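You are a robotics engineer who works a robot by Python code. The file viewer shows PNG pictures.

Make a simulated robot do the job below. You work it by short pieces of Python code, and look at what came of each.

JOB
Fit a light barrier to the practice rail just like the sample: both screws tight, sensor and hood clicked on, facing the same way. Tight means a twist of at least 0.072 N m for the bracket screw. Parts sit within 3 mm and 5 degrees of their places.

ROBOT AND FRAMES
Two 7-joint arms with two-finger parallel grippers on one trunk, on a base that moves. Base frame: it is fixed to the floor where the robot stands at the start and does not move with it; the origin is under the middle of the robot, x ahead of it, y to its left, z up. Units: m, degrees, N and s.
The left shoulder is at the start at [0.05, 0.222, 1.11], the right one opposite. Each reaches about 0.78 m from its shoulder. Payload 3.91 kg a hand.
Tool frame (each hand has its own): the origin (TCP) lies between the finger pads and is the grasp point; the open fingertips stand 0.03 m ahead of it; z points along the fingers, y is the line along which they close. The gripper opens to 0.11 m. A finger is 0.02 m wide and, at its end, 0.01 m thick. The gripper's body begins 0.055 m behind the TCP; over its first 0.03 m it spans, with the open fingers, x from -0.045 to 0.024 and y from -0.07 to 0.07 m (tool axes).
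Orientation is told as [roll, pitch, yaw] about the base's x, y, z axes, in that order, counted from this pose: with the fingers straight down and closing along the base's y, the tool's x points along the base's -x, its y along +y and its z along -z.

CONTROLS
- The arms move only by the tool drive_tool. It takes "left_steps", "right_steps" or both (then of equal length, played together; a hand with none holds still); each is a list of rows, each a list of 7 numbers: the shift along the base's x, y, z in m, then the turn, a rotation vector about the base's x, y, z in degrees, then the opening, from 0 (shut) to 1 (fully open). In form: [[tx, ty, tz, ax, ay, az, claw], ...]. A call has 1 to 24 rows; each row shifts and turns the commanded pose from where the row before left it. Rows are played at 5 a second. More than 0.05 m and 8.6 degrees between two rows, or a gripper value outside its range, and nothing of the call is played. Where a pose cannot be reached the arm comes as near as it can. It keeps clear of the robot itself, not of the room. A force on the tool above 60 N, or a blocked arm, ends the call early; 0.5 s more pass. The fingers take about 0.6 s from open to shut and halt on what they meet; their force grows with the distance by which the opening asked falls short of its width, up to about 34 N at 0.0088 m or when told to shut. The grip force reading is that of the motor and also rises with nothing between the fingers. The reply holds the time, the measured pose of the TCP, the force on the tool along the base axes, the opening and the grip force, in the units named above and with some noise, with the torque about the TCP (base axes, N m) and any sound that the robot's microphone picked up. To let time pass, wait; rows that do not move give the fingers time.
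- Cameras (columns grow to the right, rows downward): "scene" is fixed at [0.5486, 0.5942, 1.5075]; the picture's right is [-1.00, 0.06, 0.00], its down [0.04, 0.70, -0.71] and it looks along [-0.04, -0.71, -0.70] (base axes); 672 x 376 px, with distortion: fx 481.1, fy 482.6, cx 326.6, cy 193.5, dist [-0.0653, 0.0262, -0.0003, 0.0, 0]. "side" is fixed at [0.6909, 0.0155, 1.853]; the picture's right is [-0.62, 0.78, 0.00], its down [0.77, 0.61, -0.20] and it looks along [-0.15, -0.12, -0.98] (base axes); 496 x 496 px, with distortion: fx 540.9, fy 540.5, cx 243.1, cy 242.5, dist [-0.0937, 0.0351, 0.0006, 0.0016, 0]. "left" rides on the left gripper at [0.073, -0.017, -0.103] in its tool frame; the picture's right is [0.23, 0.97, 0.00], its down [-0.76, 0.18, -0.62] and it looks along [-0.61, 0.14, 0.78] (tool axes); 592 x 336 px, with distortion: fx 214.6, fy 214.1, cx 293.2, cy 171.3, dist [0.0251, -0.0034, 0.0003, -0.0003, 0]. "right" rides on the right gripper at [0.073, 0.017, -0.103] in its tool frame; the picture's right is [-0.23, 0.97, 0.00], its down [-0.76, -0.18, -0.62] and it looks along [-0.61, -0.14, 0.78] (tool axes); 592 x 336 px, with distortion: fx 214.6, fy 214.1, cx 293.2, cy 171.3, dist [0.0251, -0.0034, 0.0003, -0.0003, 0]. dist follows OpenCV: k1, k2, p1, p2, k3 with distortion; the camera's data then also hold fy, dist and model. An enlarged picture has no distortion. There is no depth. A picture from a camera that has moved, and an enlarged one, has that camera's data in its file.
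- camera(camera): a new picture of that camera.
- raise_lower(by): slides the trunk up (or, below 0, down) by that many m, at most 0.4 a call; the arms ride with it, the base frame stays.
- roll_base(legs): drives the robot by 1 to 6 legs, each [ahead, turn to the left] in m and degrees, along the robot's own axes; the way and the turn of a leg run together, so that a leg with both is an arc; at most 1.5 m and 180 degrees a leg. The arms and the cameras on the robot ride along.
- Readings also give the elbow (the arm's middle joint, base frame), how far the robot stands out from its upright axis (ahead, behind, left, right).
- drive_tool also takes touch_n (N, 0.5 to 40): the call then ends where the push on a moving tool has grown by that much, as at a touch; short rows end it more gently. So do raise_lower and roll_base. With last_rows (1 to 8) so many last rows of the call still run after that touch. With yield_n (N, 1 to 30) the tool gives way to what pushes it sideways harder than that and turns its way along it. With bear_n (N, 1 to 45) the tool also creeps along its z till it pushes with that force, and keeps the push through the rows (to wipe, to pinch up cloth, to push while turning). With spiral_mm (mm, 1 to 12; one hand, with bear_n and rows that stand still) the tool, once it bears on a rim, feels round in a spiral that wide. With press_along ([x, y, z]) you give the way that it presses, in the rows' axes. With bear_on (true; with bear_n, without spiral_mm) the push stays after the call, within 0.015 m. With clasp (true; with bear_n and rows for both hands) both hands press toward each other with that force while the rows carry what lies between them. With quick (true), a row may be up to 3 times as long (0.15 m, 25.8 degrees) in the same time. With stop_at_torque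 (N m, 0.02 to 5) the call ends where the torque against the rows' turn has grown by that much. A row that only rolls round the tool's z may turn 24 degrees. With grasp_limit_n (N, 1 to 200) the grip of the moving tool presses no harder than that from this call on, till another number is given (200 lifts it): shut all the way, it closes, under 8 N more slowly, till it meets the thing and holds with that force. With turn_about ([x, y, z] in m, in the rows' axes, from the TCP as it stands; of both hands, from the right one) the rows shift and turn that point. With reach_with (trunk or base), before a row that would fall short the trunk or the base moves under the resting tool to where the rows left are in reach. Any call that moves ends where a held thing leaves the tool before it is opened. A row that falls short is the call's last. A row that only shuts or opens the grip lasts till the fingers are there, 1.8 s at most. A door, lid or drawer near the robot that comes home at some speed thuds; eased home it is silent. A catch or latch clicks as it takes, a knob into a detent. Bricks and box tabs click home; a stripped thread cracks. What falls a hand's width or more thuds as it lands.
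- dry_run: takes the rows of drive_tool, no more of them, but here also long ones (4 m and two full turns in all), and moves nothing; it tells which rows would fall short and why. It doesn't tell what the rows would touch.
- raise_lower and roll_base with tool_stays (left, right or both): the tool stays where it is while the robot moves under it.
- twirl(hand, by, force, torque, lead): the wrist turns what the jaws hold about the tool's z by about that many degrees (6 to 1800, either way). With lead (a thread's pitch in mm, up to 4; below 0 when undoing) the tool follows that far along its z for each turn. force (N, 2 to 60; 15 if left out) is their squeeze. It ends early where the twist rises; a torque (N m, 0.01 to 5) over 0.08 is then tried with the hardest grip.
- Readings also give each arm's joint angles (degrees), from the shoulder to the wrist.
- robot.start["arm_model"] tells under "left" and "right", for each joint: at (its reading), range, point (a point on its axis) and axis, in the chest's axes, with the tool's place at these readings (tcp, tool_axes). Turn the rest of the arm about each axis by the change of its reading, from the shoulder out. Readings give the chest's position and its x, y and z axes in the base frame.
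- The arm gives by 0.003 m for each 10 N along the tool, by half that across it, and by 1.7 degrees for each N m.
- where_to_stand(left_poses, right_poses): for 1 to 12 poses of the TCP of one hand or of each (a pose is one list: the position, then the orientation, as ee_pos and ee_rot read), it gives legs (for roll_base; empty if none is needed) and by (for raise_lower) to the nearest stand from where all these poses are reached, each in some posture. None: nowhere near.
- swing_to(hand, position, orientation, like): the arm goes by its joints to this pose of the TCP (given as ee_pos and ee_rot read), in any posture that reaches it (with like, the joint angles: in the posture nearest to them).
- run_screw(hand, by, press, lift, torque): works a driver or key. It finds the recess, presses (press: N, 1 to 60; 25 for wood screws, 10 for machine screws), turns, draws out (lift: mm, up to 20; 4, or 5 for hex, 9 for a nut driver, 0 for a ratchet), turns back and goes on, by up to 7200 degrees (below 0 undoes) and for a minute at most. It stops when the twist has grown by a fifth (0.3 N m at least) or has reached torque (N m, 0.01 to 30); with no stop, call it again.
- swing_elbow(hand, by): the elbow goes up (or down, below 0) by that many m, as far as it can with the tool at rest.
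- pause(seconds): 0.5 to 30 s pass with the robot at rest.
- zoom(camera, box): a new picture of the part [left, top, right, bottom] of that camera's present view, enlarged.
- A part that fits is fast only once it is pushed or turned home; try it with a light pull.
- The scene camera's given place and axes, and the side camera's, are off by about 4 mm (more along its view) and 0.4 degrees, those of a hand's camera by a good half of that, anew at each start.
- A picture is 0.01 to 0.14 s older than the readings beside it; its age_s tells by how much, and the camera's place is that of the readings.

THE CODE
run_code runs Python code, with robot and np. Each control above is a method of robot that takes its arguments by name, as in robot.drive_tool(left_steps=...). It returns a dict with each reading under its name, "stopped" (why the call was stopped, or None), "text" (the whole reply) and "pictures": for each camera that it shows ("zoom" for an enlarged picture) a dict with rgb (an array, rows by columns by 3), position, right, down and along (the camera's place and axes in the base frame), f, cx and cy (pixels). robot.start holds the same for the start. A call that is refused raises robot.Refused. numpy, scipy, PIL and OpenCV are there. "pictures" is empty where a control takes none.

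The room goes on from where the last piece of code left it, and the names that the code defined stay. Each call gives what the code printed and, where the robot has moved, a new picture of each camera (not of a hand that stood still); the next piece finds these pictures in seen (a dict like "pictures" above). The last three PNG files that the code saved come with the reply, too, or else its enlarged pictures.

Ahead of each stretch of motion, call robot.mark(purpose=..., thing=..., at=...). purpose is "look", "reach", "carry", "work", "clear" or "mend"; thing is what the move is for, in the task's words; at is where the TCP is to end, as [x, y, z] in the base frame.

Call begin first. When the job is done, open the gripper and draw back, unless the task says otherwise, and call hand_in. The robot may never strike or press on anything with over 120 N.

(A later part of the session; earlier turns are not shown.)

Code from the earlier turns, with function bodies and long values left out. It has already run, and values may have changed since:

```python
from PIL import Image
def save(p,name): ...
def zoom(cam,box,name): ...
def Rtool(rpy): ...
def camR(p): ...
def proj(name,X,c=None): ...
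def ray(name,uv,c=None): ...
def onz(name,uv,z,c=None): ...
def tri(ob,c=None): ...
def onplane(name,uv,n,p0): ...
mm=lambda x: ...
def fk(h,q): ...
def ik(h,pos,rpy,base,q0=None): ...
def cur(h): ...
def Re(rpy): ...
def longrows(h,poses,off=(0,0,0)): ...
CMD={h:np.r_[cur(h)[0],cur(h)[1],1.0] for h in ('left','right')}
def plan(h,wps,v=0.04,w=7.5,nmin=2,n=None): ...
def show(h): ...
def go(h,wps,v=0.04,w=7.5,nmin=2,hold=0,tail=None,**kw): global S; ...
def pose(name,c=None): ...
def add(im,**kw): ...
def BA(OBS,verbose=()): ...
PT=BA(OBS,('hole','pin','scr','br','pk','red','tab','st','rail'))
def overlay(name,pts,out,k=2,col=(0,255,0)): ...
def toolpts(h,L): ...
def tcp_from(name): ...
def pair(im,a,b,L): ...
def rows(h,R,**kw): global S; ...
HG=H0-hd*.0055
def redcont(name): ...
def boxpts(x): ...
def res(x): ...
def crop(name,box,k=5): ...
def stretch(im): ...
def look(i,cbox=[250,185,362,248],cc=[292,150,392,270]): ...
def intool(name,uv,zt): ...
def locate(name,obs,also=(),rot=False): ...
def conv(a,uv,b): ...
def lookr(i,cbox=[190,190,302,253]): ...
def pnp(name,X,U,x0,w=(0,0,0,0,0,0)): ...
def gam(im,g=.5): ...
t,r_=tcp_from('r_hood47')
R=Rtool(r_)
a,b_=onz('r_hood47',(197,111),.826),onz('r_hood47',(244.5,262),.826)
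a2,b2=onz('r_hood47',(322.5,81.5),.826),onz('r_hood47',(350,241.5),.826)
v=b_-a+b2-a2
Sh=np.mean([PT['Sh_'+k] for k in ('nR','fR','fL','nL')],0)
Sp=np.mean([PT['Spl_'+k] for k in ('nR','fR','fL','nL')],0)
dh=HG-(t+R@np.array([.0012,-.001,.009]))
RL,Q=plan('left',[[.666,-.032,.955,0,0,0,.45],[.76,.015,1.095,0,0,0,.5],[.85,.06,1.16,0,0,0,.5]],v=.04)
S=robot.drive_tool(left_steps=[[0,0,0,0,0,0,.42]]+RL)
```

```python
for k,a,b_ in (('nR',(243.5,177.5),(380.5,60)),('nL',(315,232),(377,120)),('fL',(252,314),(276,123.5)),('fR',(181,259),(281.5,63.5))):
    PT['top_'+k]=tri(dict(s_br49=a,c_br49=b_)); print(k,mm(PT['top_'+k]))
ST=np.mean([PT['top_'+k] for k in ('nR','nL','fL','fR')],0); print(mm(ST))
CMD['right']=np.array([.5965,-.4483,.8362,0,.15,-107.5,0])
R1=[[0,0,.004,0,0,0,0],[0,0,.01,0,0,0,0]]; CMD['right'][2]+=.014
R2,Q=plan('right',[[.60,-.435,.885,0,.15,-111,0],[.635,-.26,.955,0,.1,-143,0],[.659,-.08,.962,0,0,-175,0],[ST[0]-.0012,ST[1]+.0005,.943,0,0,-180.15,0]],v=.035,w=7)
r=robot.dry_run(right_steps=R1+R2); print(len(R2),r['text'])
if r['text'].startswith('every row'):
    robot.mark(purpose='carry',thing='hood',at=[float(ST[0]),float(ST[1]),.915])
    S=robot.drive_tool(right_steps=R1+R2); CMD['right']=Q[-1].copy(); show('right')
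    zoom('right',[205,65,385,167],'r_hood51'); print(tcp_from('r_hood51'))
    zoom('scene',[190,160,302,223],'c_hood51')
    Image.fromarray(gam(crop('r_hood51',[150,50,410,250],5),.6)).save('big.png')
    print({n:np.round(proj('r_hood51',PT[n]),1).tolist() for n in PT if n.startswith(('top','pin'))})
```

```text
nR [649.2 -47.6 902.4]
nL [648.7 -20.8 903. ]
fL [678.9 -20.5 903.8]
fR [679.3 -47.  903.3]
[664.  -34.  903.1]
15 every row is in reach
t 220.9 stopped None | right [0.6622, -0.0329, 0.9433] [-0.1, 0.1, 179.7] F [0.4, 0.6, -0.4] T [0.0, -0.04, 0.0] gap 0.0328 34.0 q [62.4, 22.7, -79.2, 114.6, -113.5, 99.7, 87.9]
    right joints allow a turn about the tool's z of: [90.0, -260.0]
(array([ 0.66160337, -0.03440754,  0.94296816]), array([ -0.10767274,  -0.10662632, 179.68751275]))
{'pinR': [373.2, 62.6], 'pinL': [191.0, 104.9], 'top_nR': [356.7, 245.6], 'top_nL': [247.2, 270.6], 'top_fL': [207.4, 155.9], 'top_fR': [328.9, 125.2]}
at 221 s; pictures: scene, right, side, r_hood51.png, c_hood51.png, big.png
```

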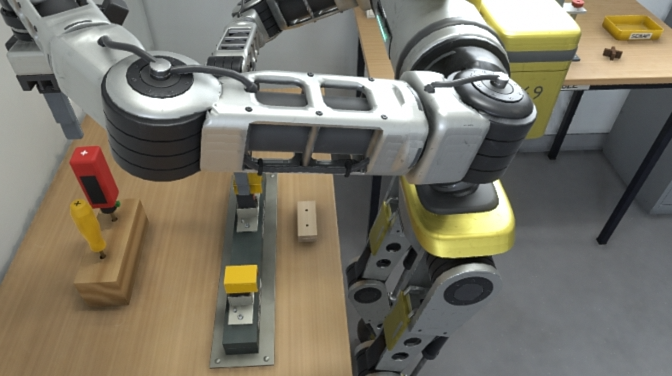

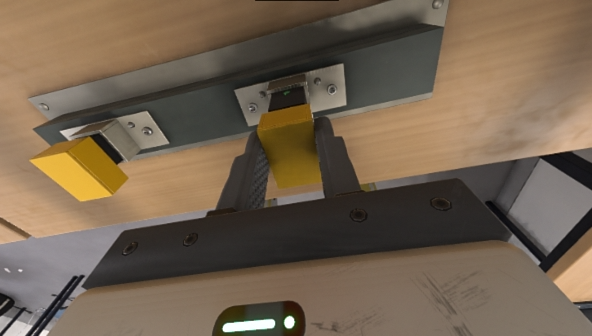

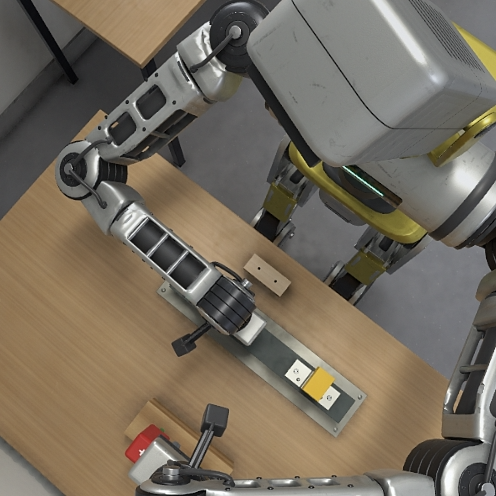

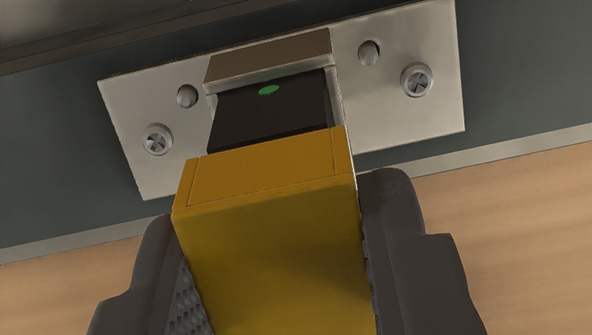

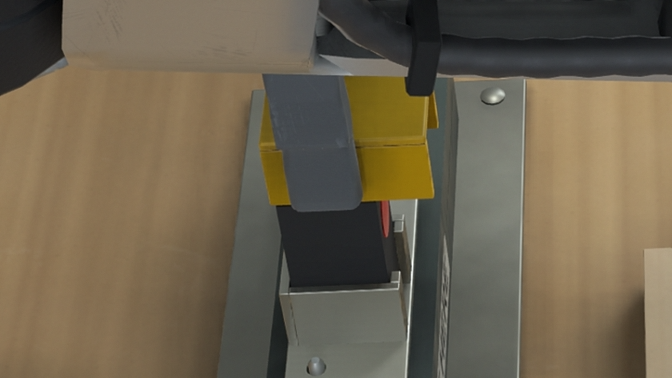

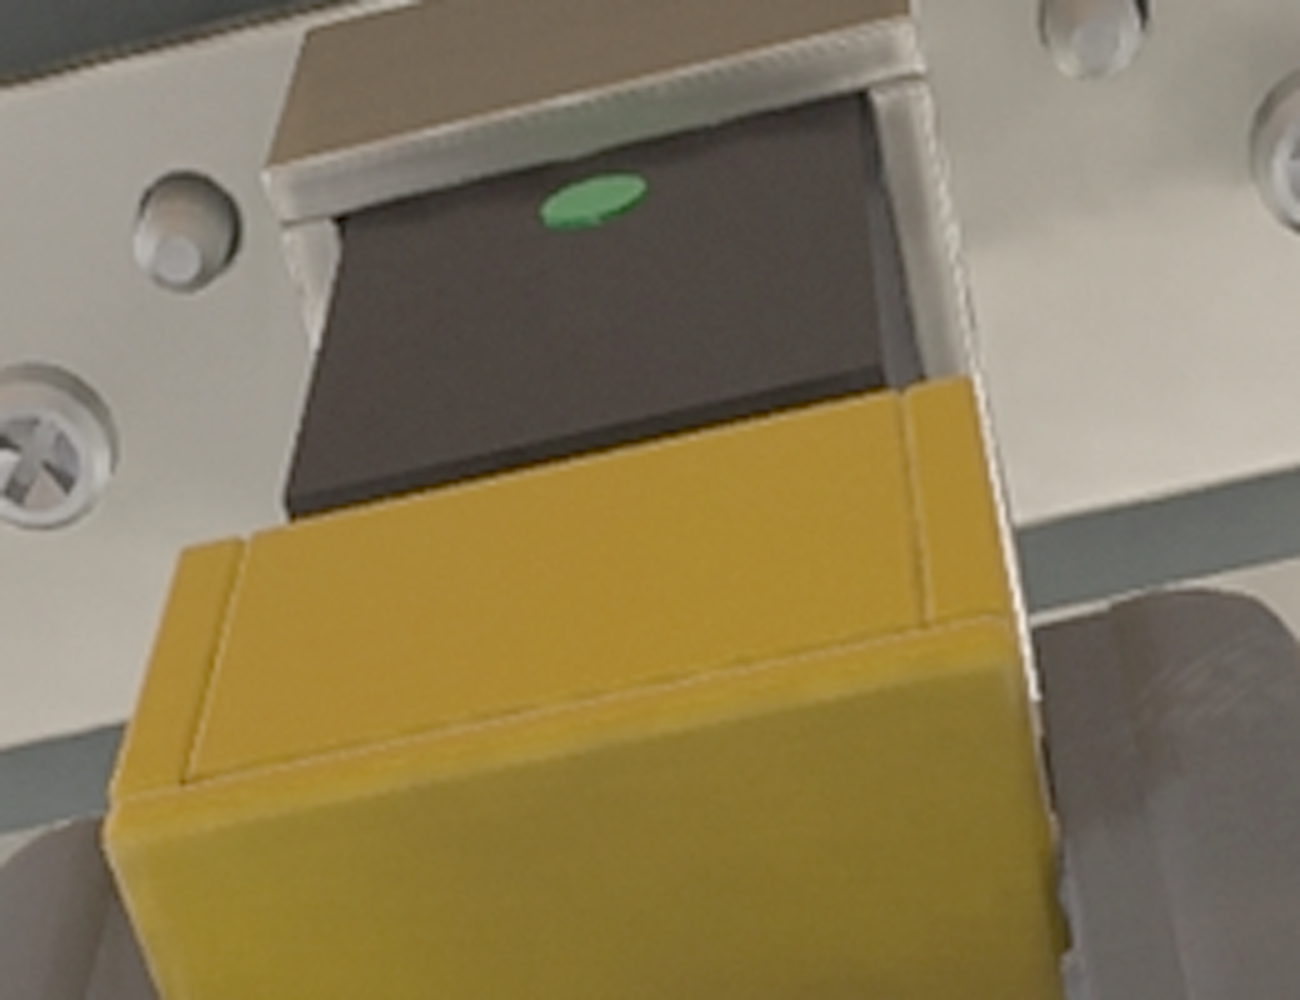

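```python
sL=PT['holeL'].copy(); sL[2]=.8487; sR=PT['holeR'].copy(); sR[2]=.8487
locate('r_hood51',[('pinL',(185,101)),('pinR',(369.3,58.3)),(sL,(155,143)),(sR,(418,82.5))])
fl=tri(dict(r_hood51=(206.7,149.3),c_br49=(276,123.5))); fr=tri(dict(r_hood51=(326,122.5),c_br49=(281.5,63.5))); print('sensor back corners',mm(fl),mm(fr))
hb=tri(dict(r_hood51=(185.8,159.6),c_hood51=(270,204.5))); print('hood bottom back L',mm(hb),proj('c_hood51',hb))
for z in (.9015,.9025):
    print(z,mm(onz('r_hood51',(206.7,149.3),z)),mm(onz('r_hood51',(326,122.5),z)))
for uv in [(185.8,159.6),(199,157),(330,128),(343.8,124.8)]: print(mm(onz('r_hood51',uv,hb[2])))
print('scene only: hood',mm(onz('c_hood51',(270,204.5),hb[2])),mm(onz('c_hood51',(433.5,197),hb[2])),'sensor',mm(onz('c_br49',(276,123.5),.902)),mm(onz('c_br49',(377,120),.902)))
print('sample hood bottom',mm(onplane('c_s2',(87,186),[0,1,0],PT['Sh_fL'])),mm(onplane('c_s2',(276,176.5),[0,1,0],PT['Sh_fL'])))
```

```text
camera shift [-2.  -0.9 -2.2] res [-0.4  0.3 -0.   0.   0.6 -0.1 -0.1 -0.2] tcp [659.6 -35.3 940.8]
sensor back corners [678.7 -21.9 902.5] [678.8 -47.5 903.1]
hood bottom back L [679.5 -18.1 907.5] [270.29506112 204.33410736]
0.9015 [678.3 -21.7 901.5] [678.1 -47.5 901.5]
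0.9025 [678.6 -21.9 902.5] [678.5 -47.6 902.5]
[679.4 -18.2 907.5]
[679.3 -21.  907.5]
[679.1 -48.3 907.5]
[679.2 -51.1 907.5]
scene only: hood [679.6 -18.1 907.5] [631.2 -18.1 907.5] sensor [678.9 -22.4 902. ] [648.7 -21.9 902. ]
sample hood bottom [682.8 172.  882. ] [634.2 172.  881.7]
at 221 s; pictures: none, as the robot has not moved
```

```python
rows('right',[[.0025,0,-.001,0,0,.1,0],[.001,0,-.0015,0,0,0,0]]+[[0,0,-.0013,0,0,0,0]]*5,touch_n=4)
zoom('right',[205,65,385,167],'r_hood52'); print(tcp_from('r_hood52'))
zoom('scene',[190,160,302,223],'c_hood52')
Image.fromarray(gam(crop('r_hood52',[150,50,410,250],5),.6)).save('big.png')
```

```text
t 222.5 stopped None | right [0.6668, -0.0338, 0.9344] [-0.2, -0.2, 179.7] F [-0.7, -0.5, -0.5] T [-0.01, -0.02, 0.01] gap 0.0328 34.2 q [61.8, 22.7, -79.8, 113.3, -114.4, 98.5, 86.7]
    right joints allow a turn about the tool's z of: [90.0, -260.0]
(array([ 0.66513545, -0.03308602,  0.93378608]), array([ -0.15039991,  -0.11059805, 179.88752046]))
at 223 s; pictures: scene, right, side, r_hood52.png, c_hood52.png, big.png
```

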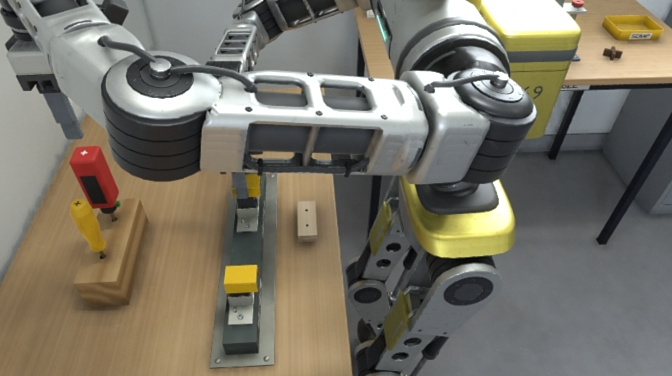

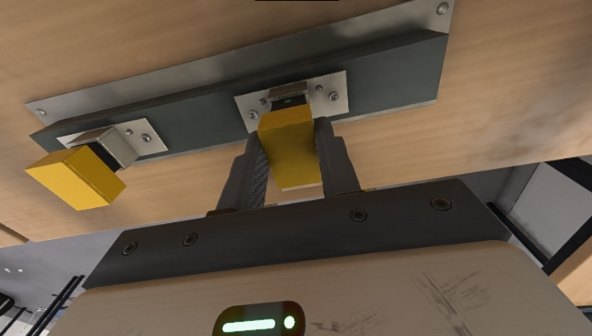

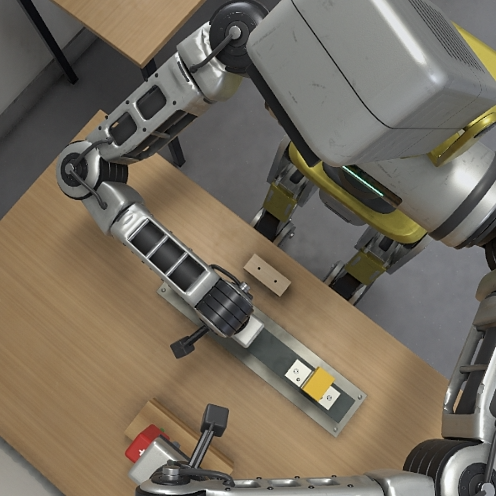

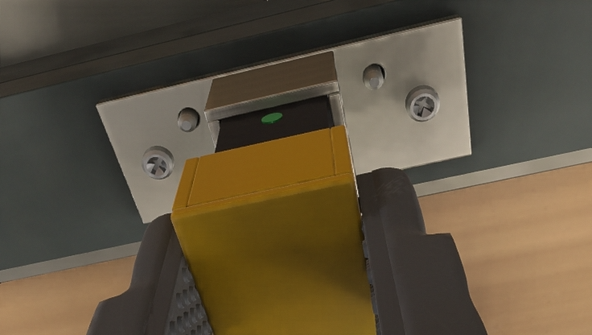

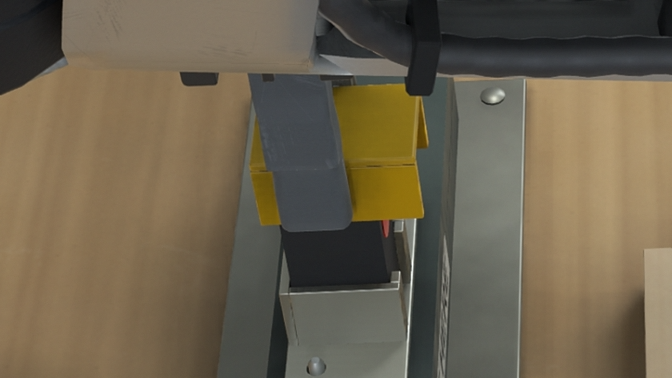

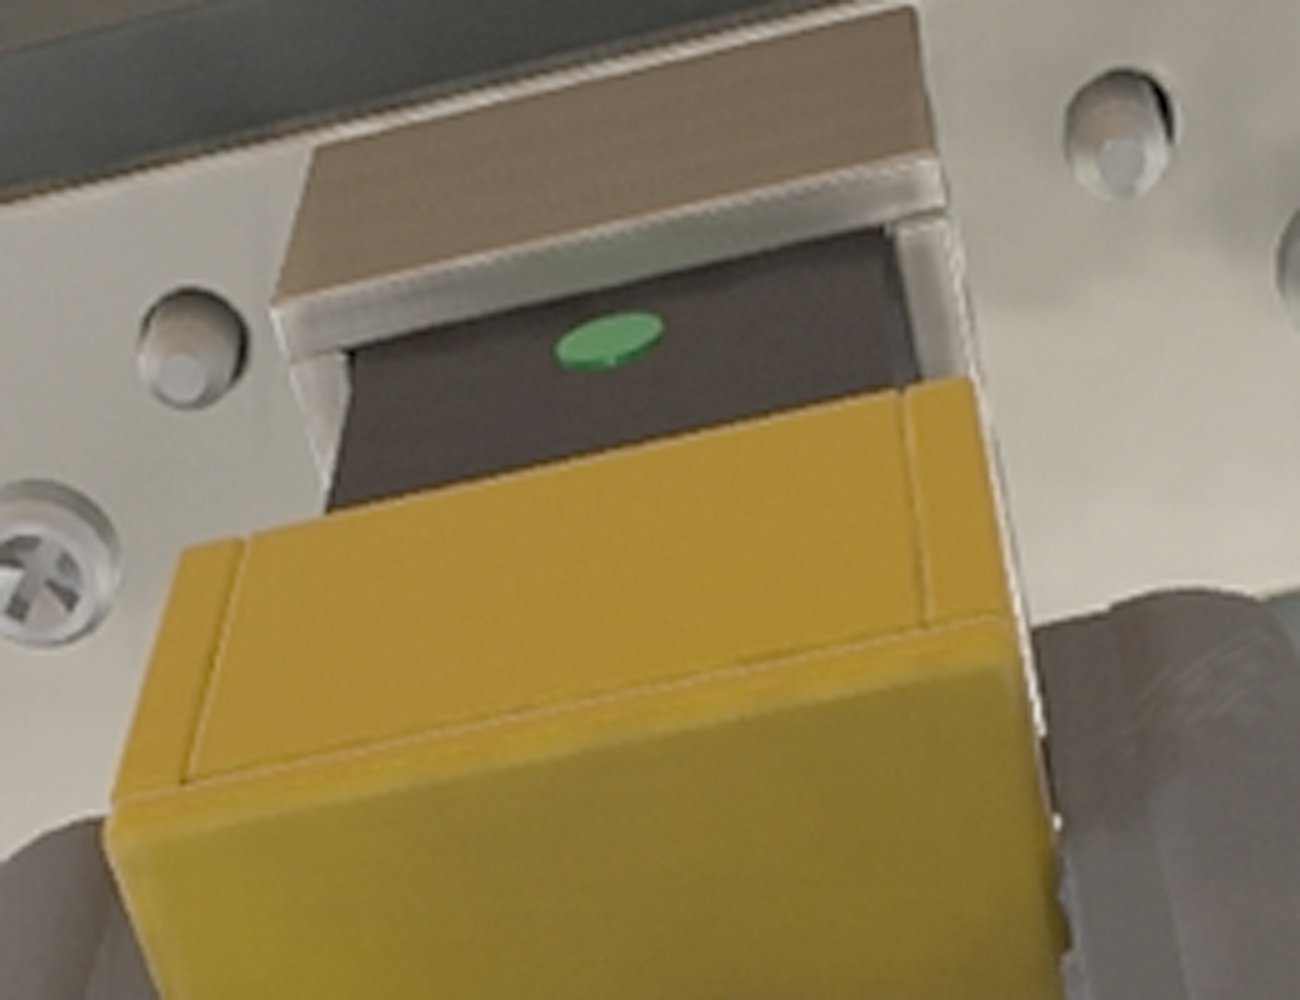

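```python
robot.mark(purpose='work',thing='hood',at=[.6657,-.0335,.917])
rows('right',[[-.0002,-.0002,0,0,0,0,0]]+[[0,0,0,0,0,0,0]]*9,bear_n=14)
zoom('right',[205,65,385,167],'r_hood53'); print(tcp_from('r_hood53'),S.get('right_mean force'))
zoom('scene',[190,160,302,223],'c_hood53');
```

```text
t 224.7 stopped None | right [0.6652, -0.0328, 0.916] [0.0, 0.2, 179.7] F [-2.2, -1.9, 14.7] T [-0.17, 0.02, -0.05] gap 0.0328 33.7 q [60.2, 22.8, -81.5, 112.1, -116.9, 96.6, 85.9]
    right joints allow a turn about the tool's z of: [100.0, -260.0]
    heard: snap
(array([ 0.66503429, -0.03350996,  0.91693647]), array([  0.01063887,   0.04741356, 179.8355861 ])) [-1.82, -1.28, 9.43]
at 225 s; pictures: scene, right, side, r_hood53.png, c_hood53.png
```

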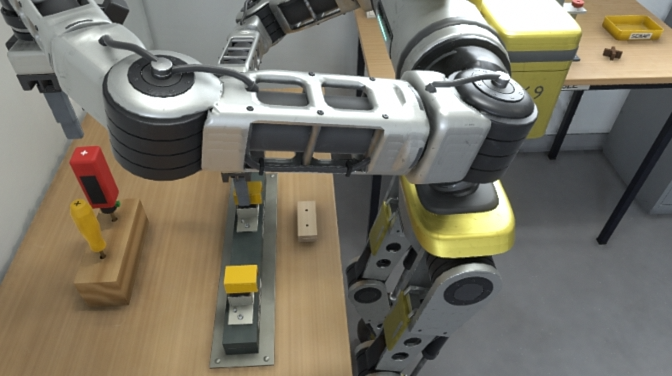

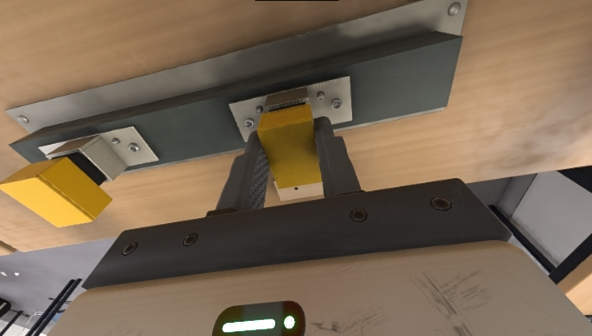

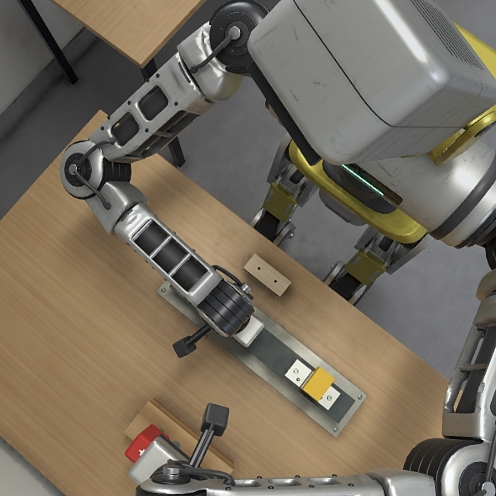

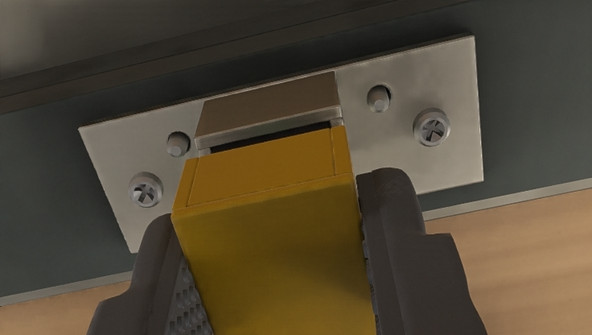

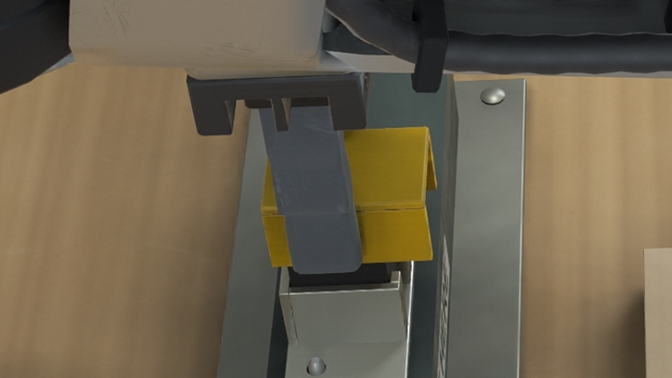

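```python
rows('right',[[0,0,.003,0,0,0,0],[0,0,.0025,0,0,0,0]]+[[0,0,0,0,0,0,0]]*3)
F=S.get('right_mean force'); print(F)
if F[2]>-2 and S['right_ee_pos'][2]<.9175:
    dz=float(min(.0025,(F[2]+3.3)/3400))
    rows('right',[[0,0,dz,0,0,0,0]]+[[0,0,0,0,0,0,0]]*3); print(dz,S.get('right_mean force'))
zoom('right',[205,65,385,167],'r_hood54'); print(tcp_from('r_hood54'))
zoom('scene',[190,160,302,223],'c_hood54');
```

```text
t 225.8 stopped None | right [0.6652, -0.0328, 0.916] [0.0, 0.2, 179.7] F [-0.6, 0.5, 0.8] T [-0.08, -0.12, 0.01] gap 0.0328 33.9 q [60.2, 22.9, -81.5, 112.3, -116.9, 96.6, 86.1]
    right joints allow a turn about the tool's z of: [100.0, -260.0]
[-1.06, 0.25, 0.09]
t 226.7 stopped None | right [0.6653, -0.0328, 0.916] [0.0, 0.2, 179.7] F [-0.4, 0.5, -4.0] T [-0.11, -0.13, 0.01] gap 0.0328 34.1 q [60.2, 22.9, -81.5, 112.3, -116.9, 96.6, 86.1]
    right joints allow a turn about the tool's z of: [100.0, -260.0]
0.0009970588235294117 [-0.84, 0.54, -2.94]
(array([ 0.66506102, -0.03346502,  0.91689582]), array([  0.00021779,   0.00322973, 179.81517638]))
at 227 s; pictures: scene, side, r_hood54.png, c_hood54.png
```

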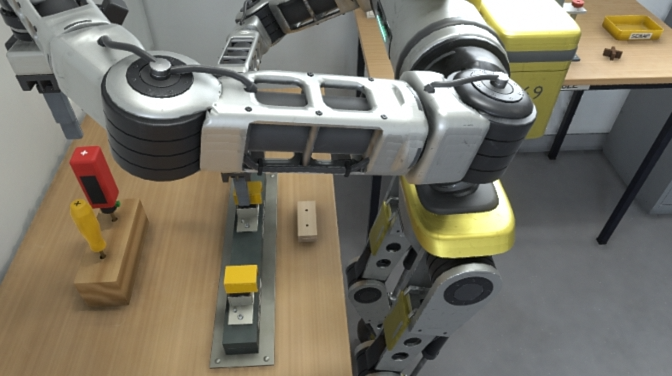

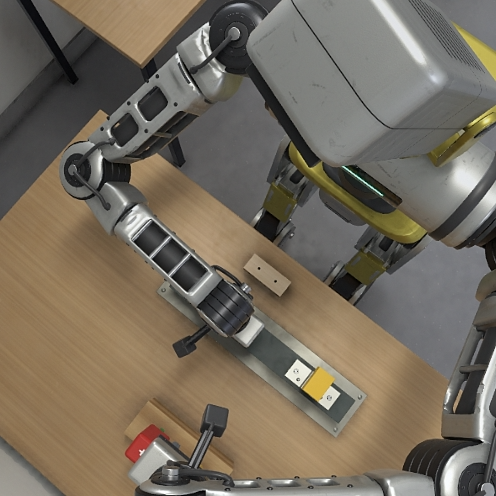

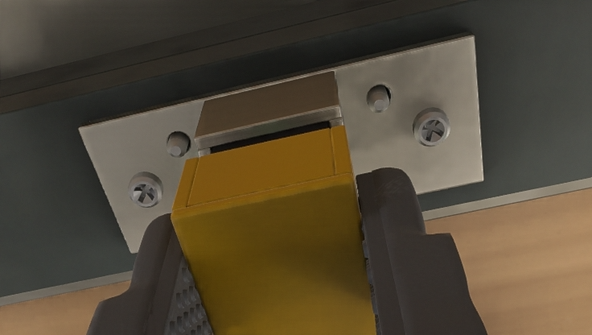

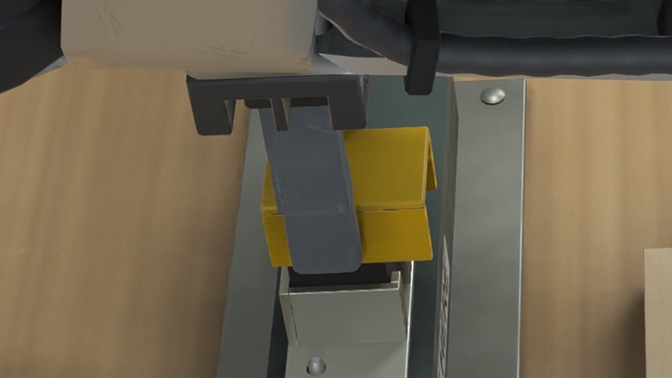

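```python
CMD['right']=np.array([.6653,-.033,.917,0,.1,-180.2,.52])
R,Q=plan('right',[[.6653,-.035,.962,0,0,-180.2,.6],[.665,-.11,1.01,0,0,-180.2,.7],[.665,-.21,1.03,0,0,-180.2,.7]],v=.035)
robot.mark(purpose='clear',thing='hood',at=[.665,-.21,1.03])
S=robot.drive_tool(right_steps=[[0,0,0,0,0,0,.52]]+R); CMD['right']=Q[-1].copy(); show('right')
zoom('side',[188,276,272,360],'s_fin'); zoom('scene',[190,174,302,237],'c_fin')
off=(PT['holeL']+PT['holeR']-PT['SscrL']-PT['SscrR'])/2; off[2]=0
pts=[PT[n]+off for n in PT if n.startswith(('Sh_','Spl_','Sscr'))]
zoom('scene',[150,165,380,376],'c_all')
overlay('s_fin',pts,'o1.png'); overlay('c_fin',pts,'o2.png')
```

```text
t 229.3 stopped None | right [0.6639, -0.2106, 1.0283] [-0.2, -0.5, 179.8] F [0.1, 0.8, 0.4] T [-0.03, -0.01, 0.0] gap 0.0767 0.1 q [71.6, 59.3, -69.3, 129.4, -93.8, 99.5, 68.5]
    right joints allow a turn about the tool's z of: [100.0, -240.0]
at 229 s; pictures: scene, right, side, c_all.png, o1.png, o2.png
```

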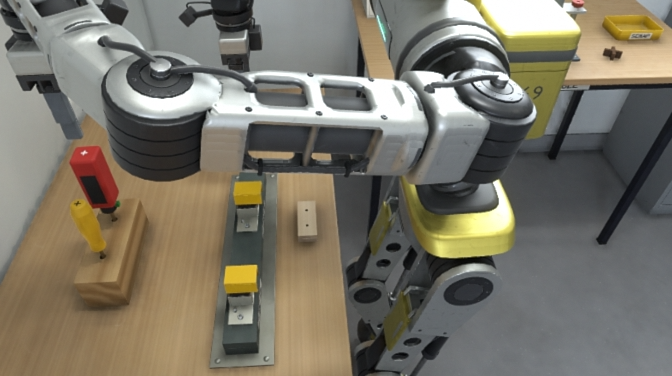

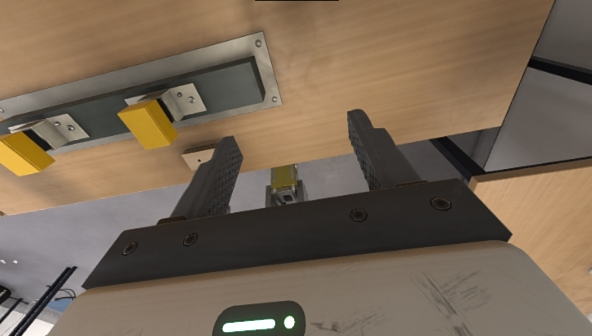

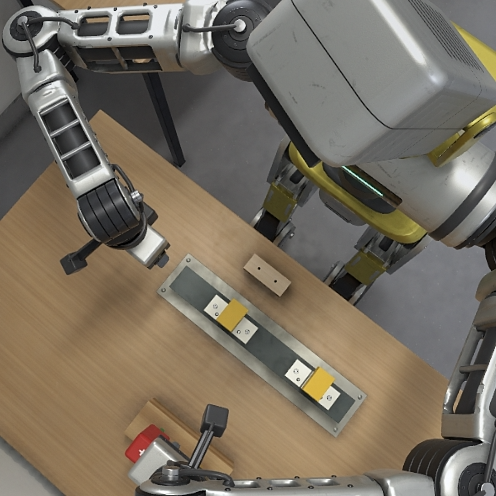

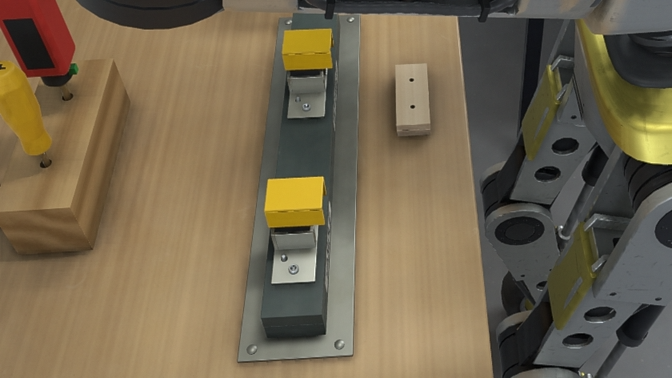

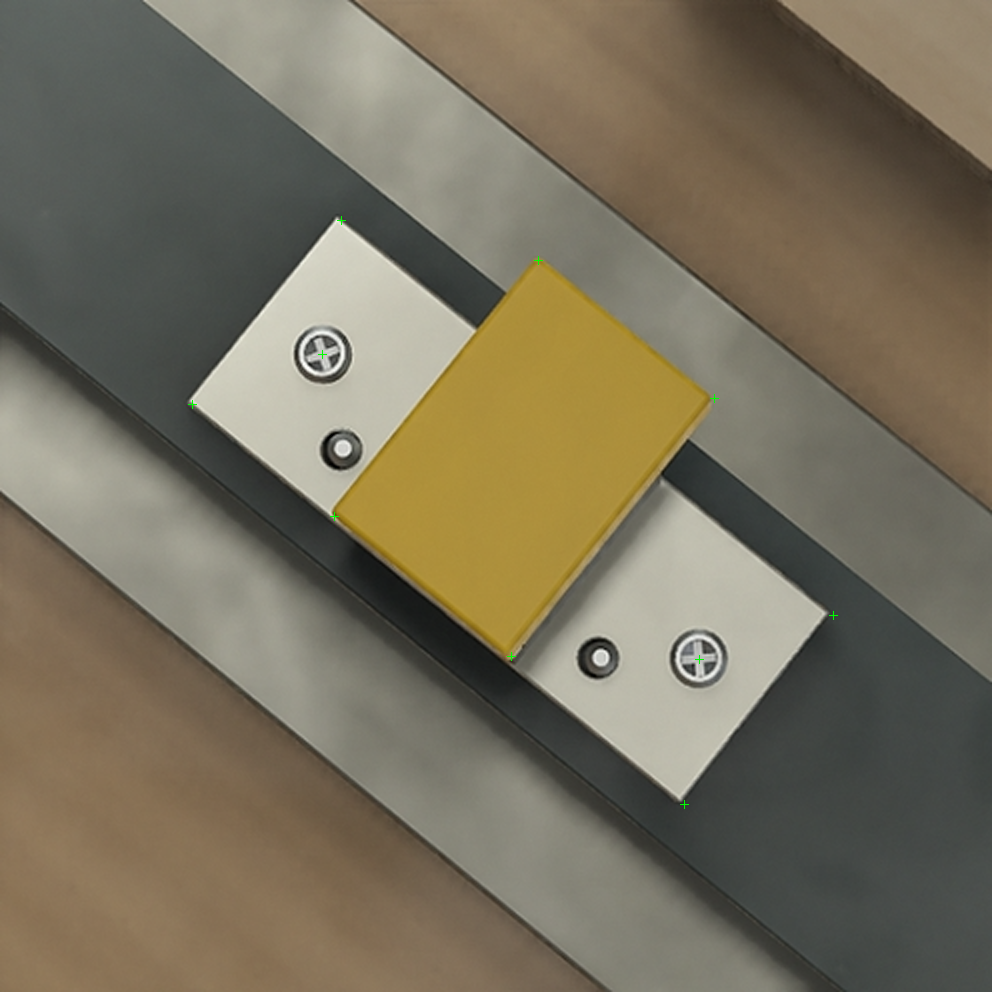

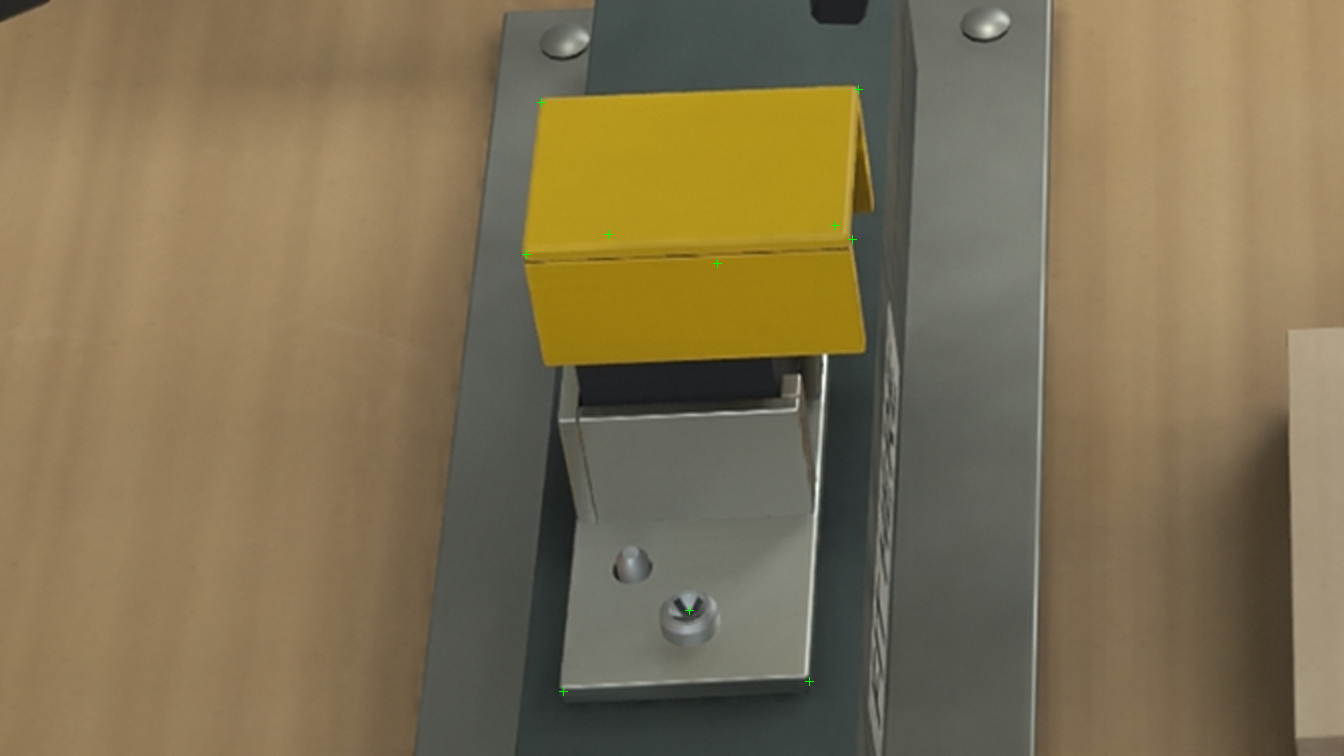

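Request:
hand_in()

```text
Handed in.
```

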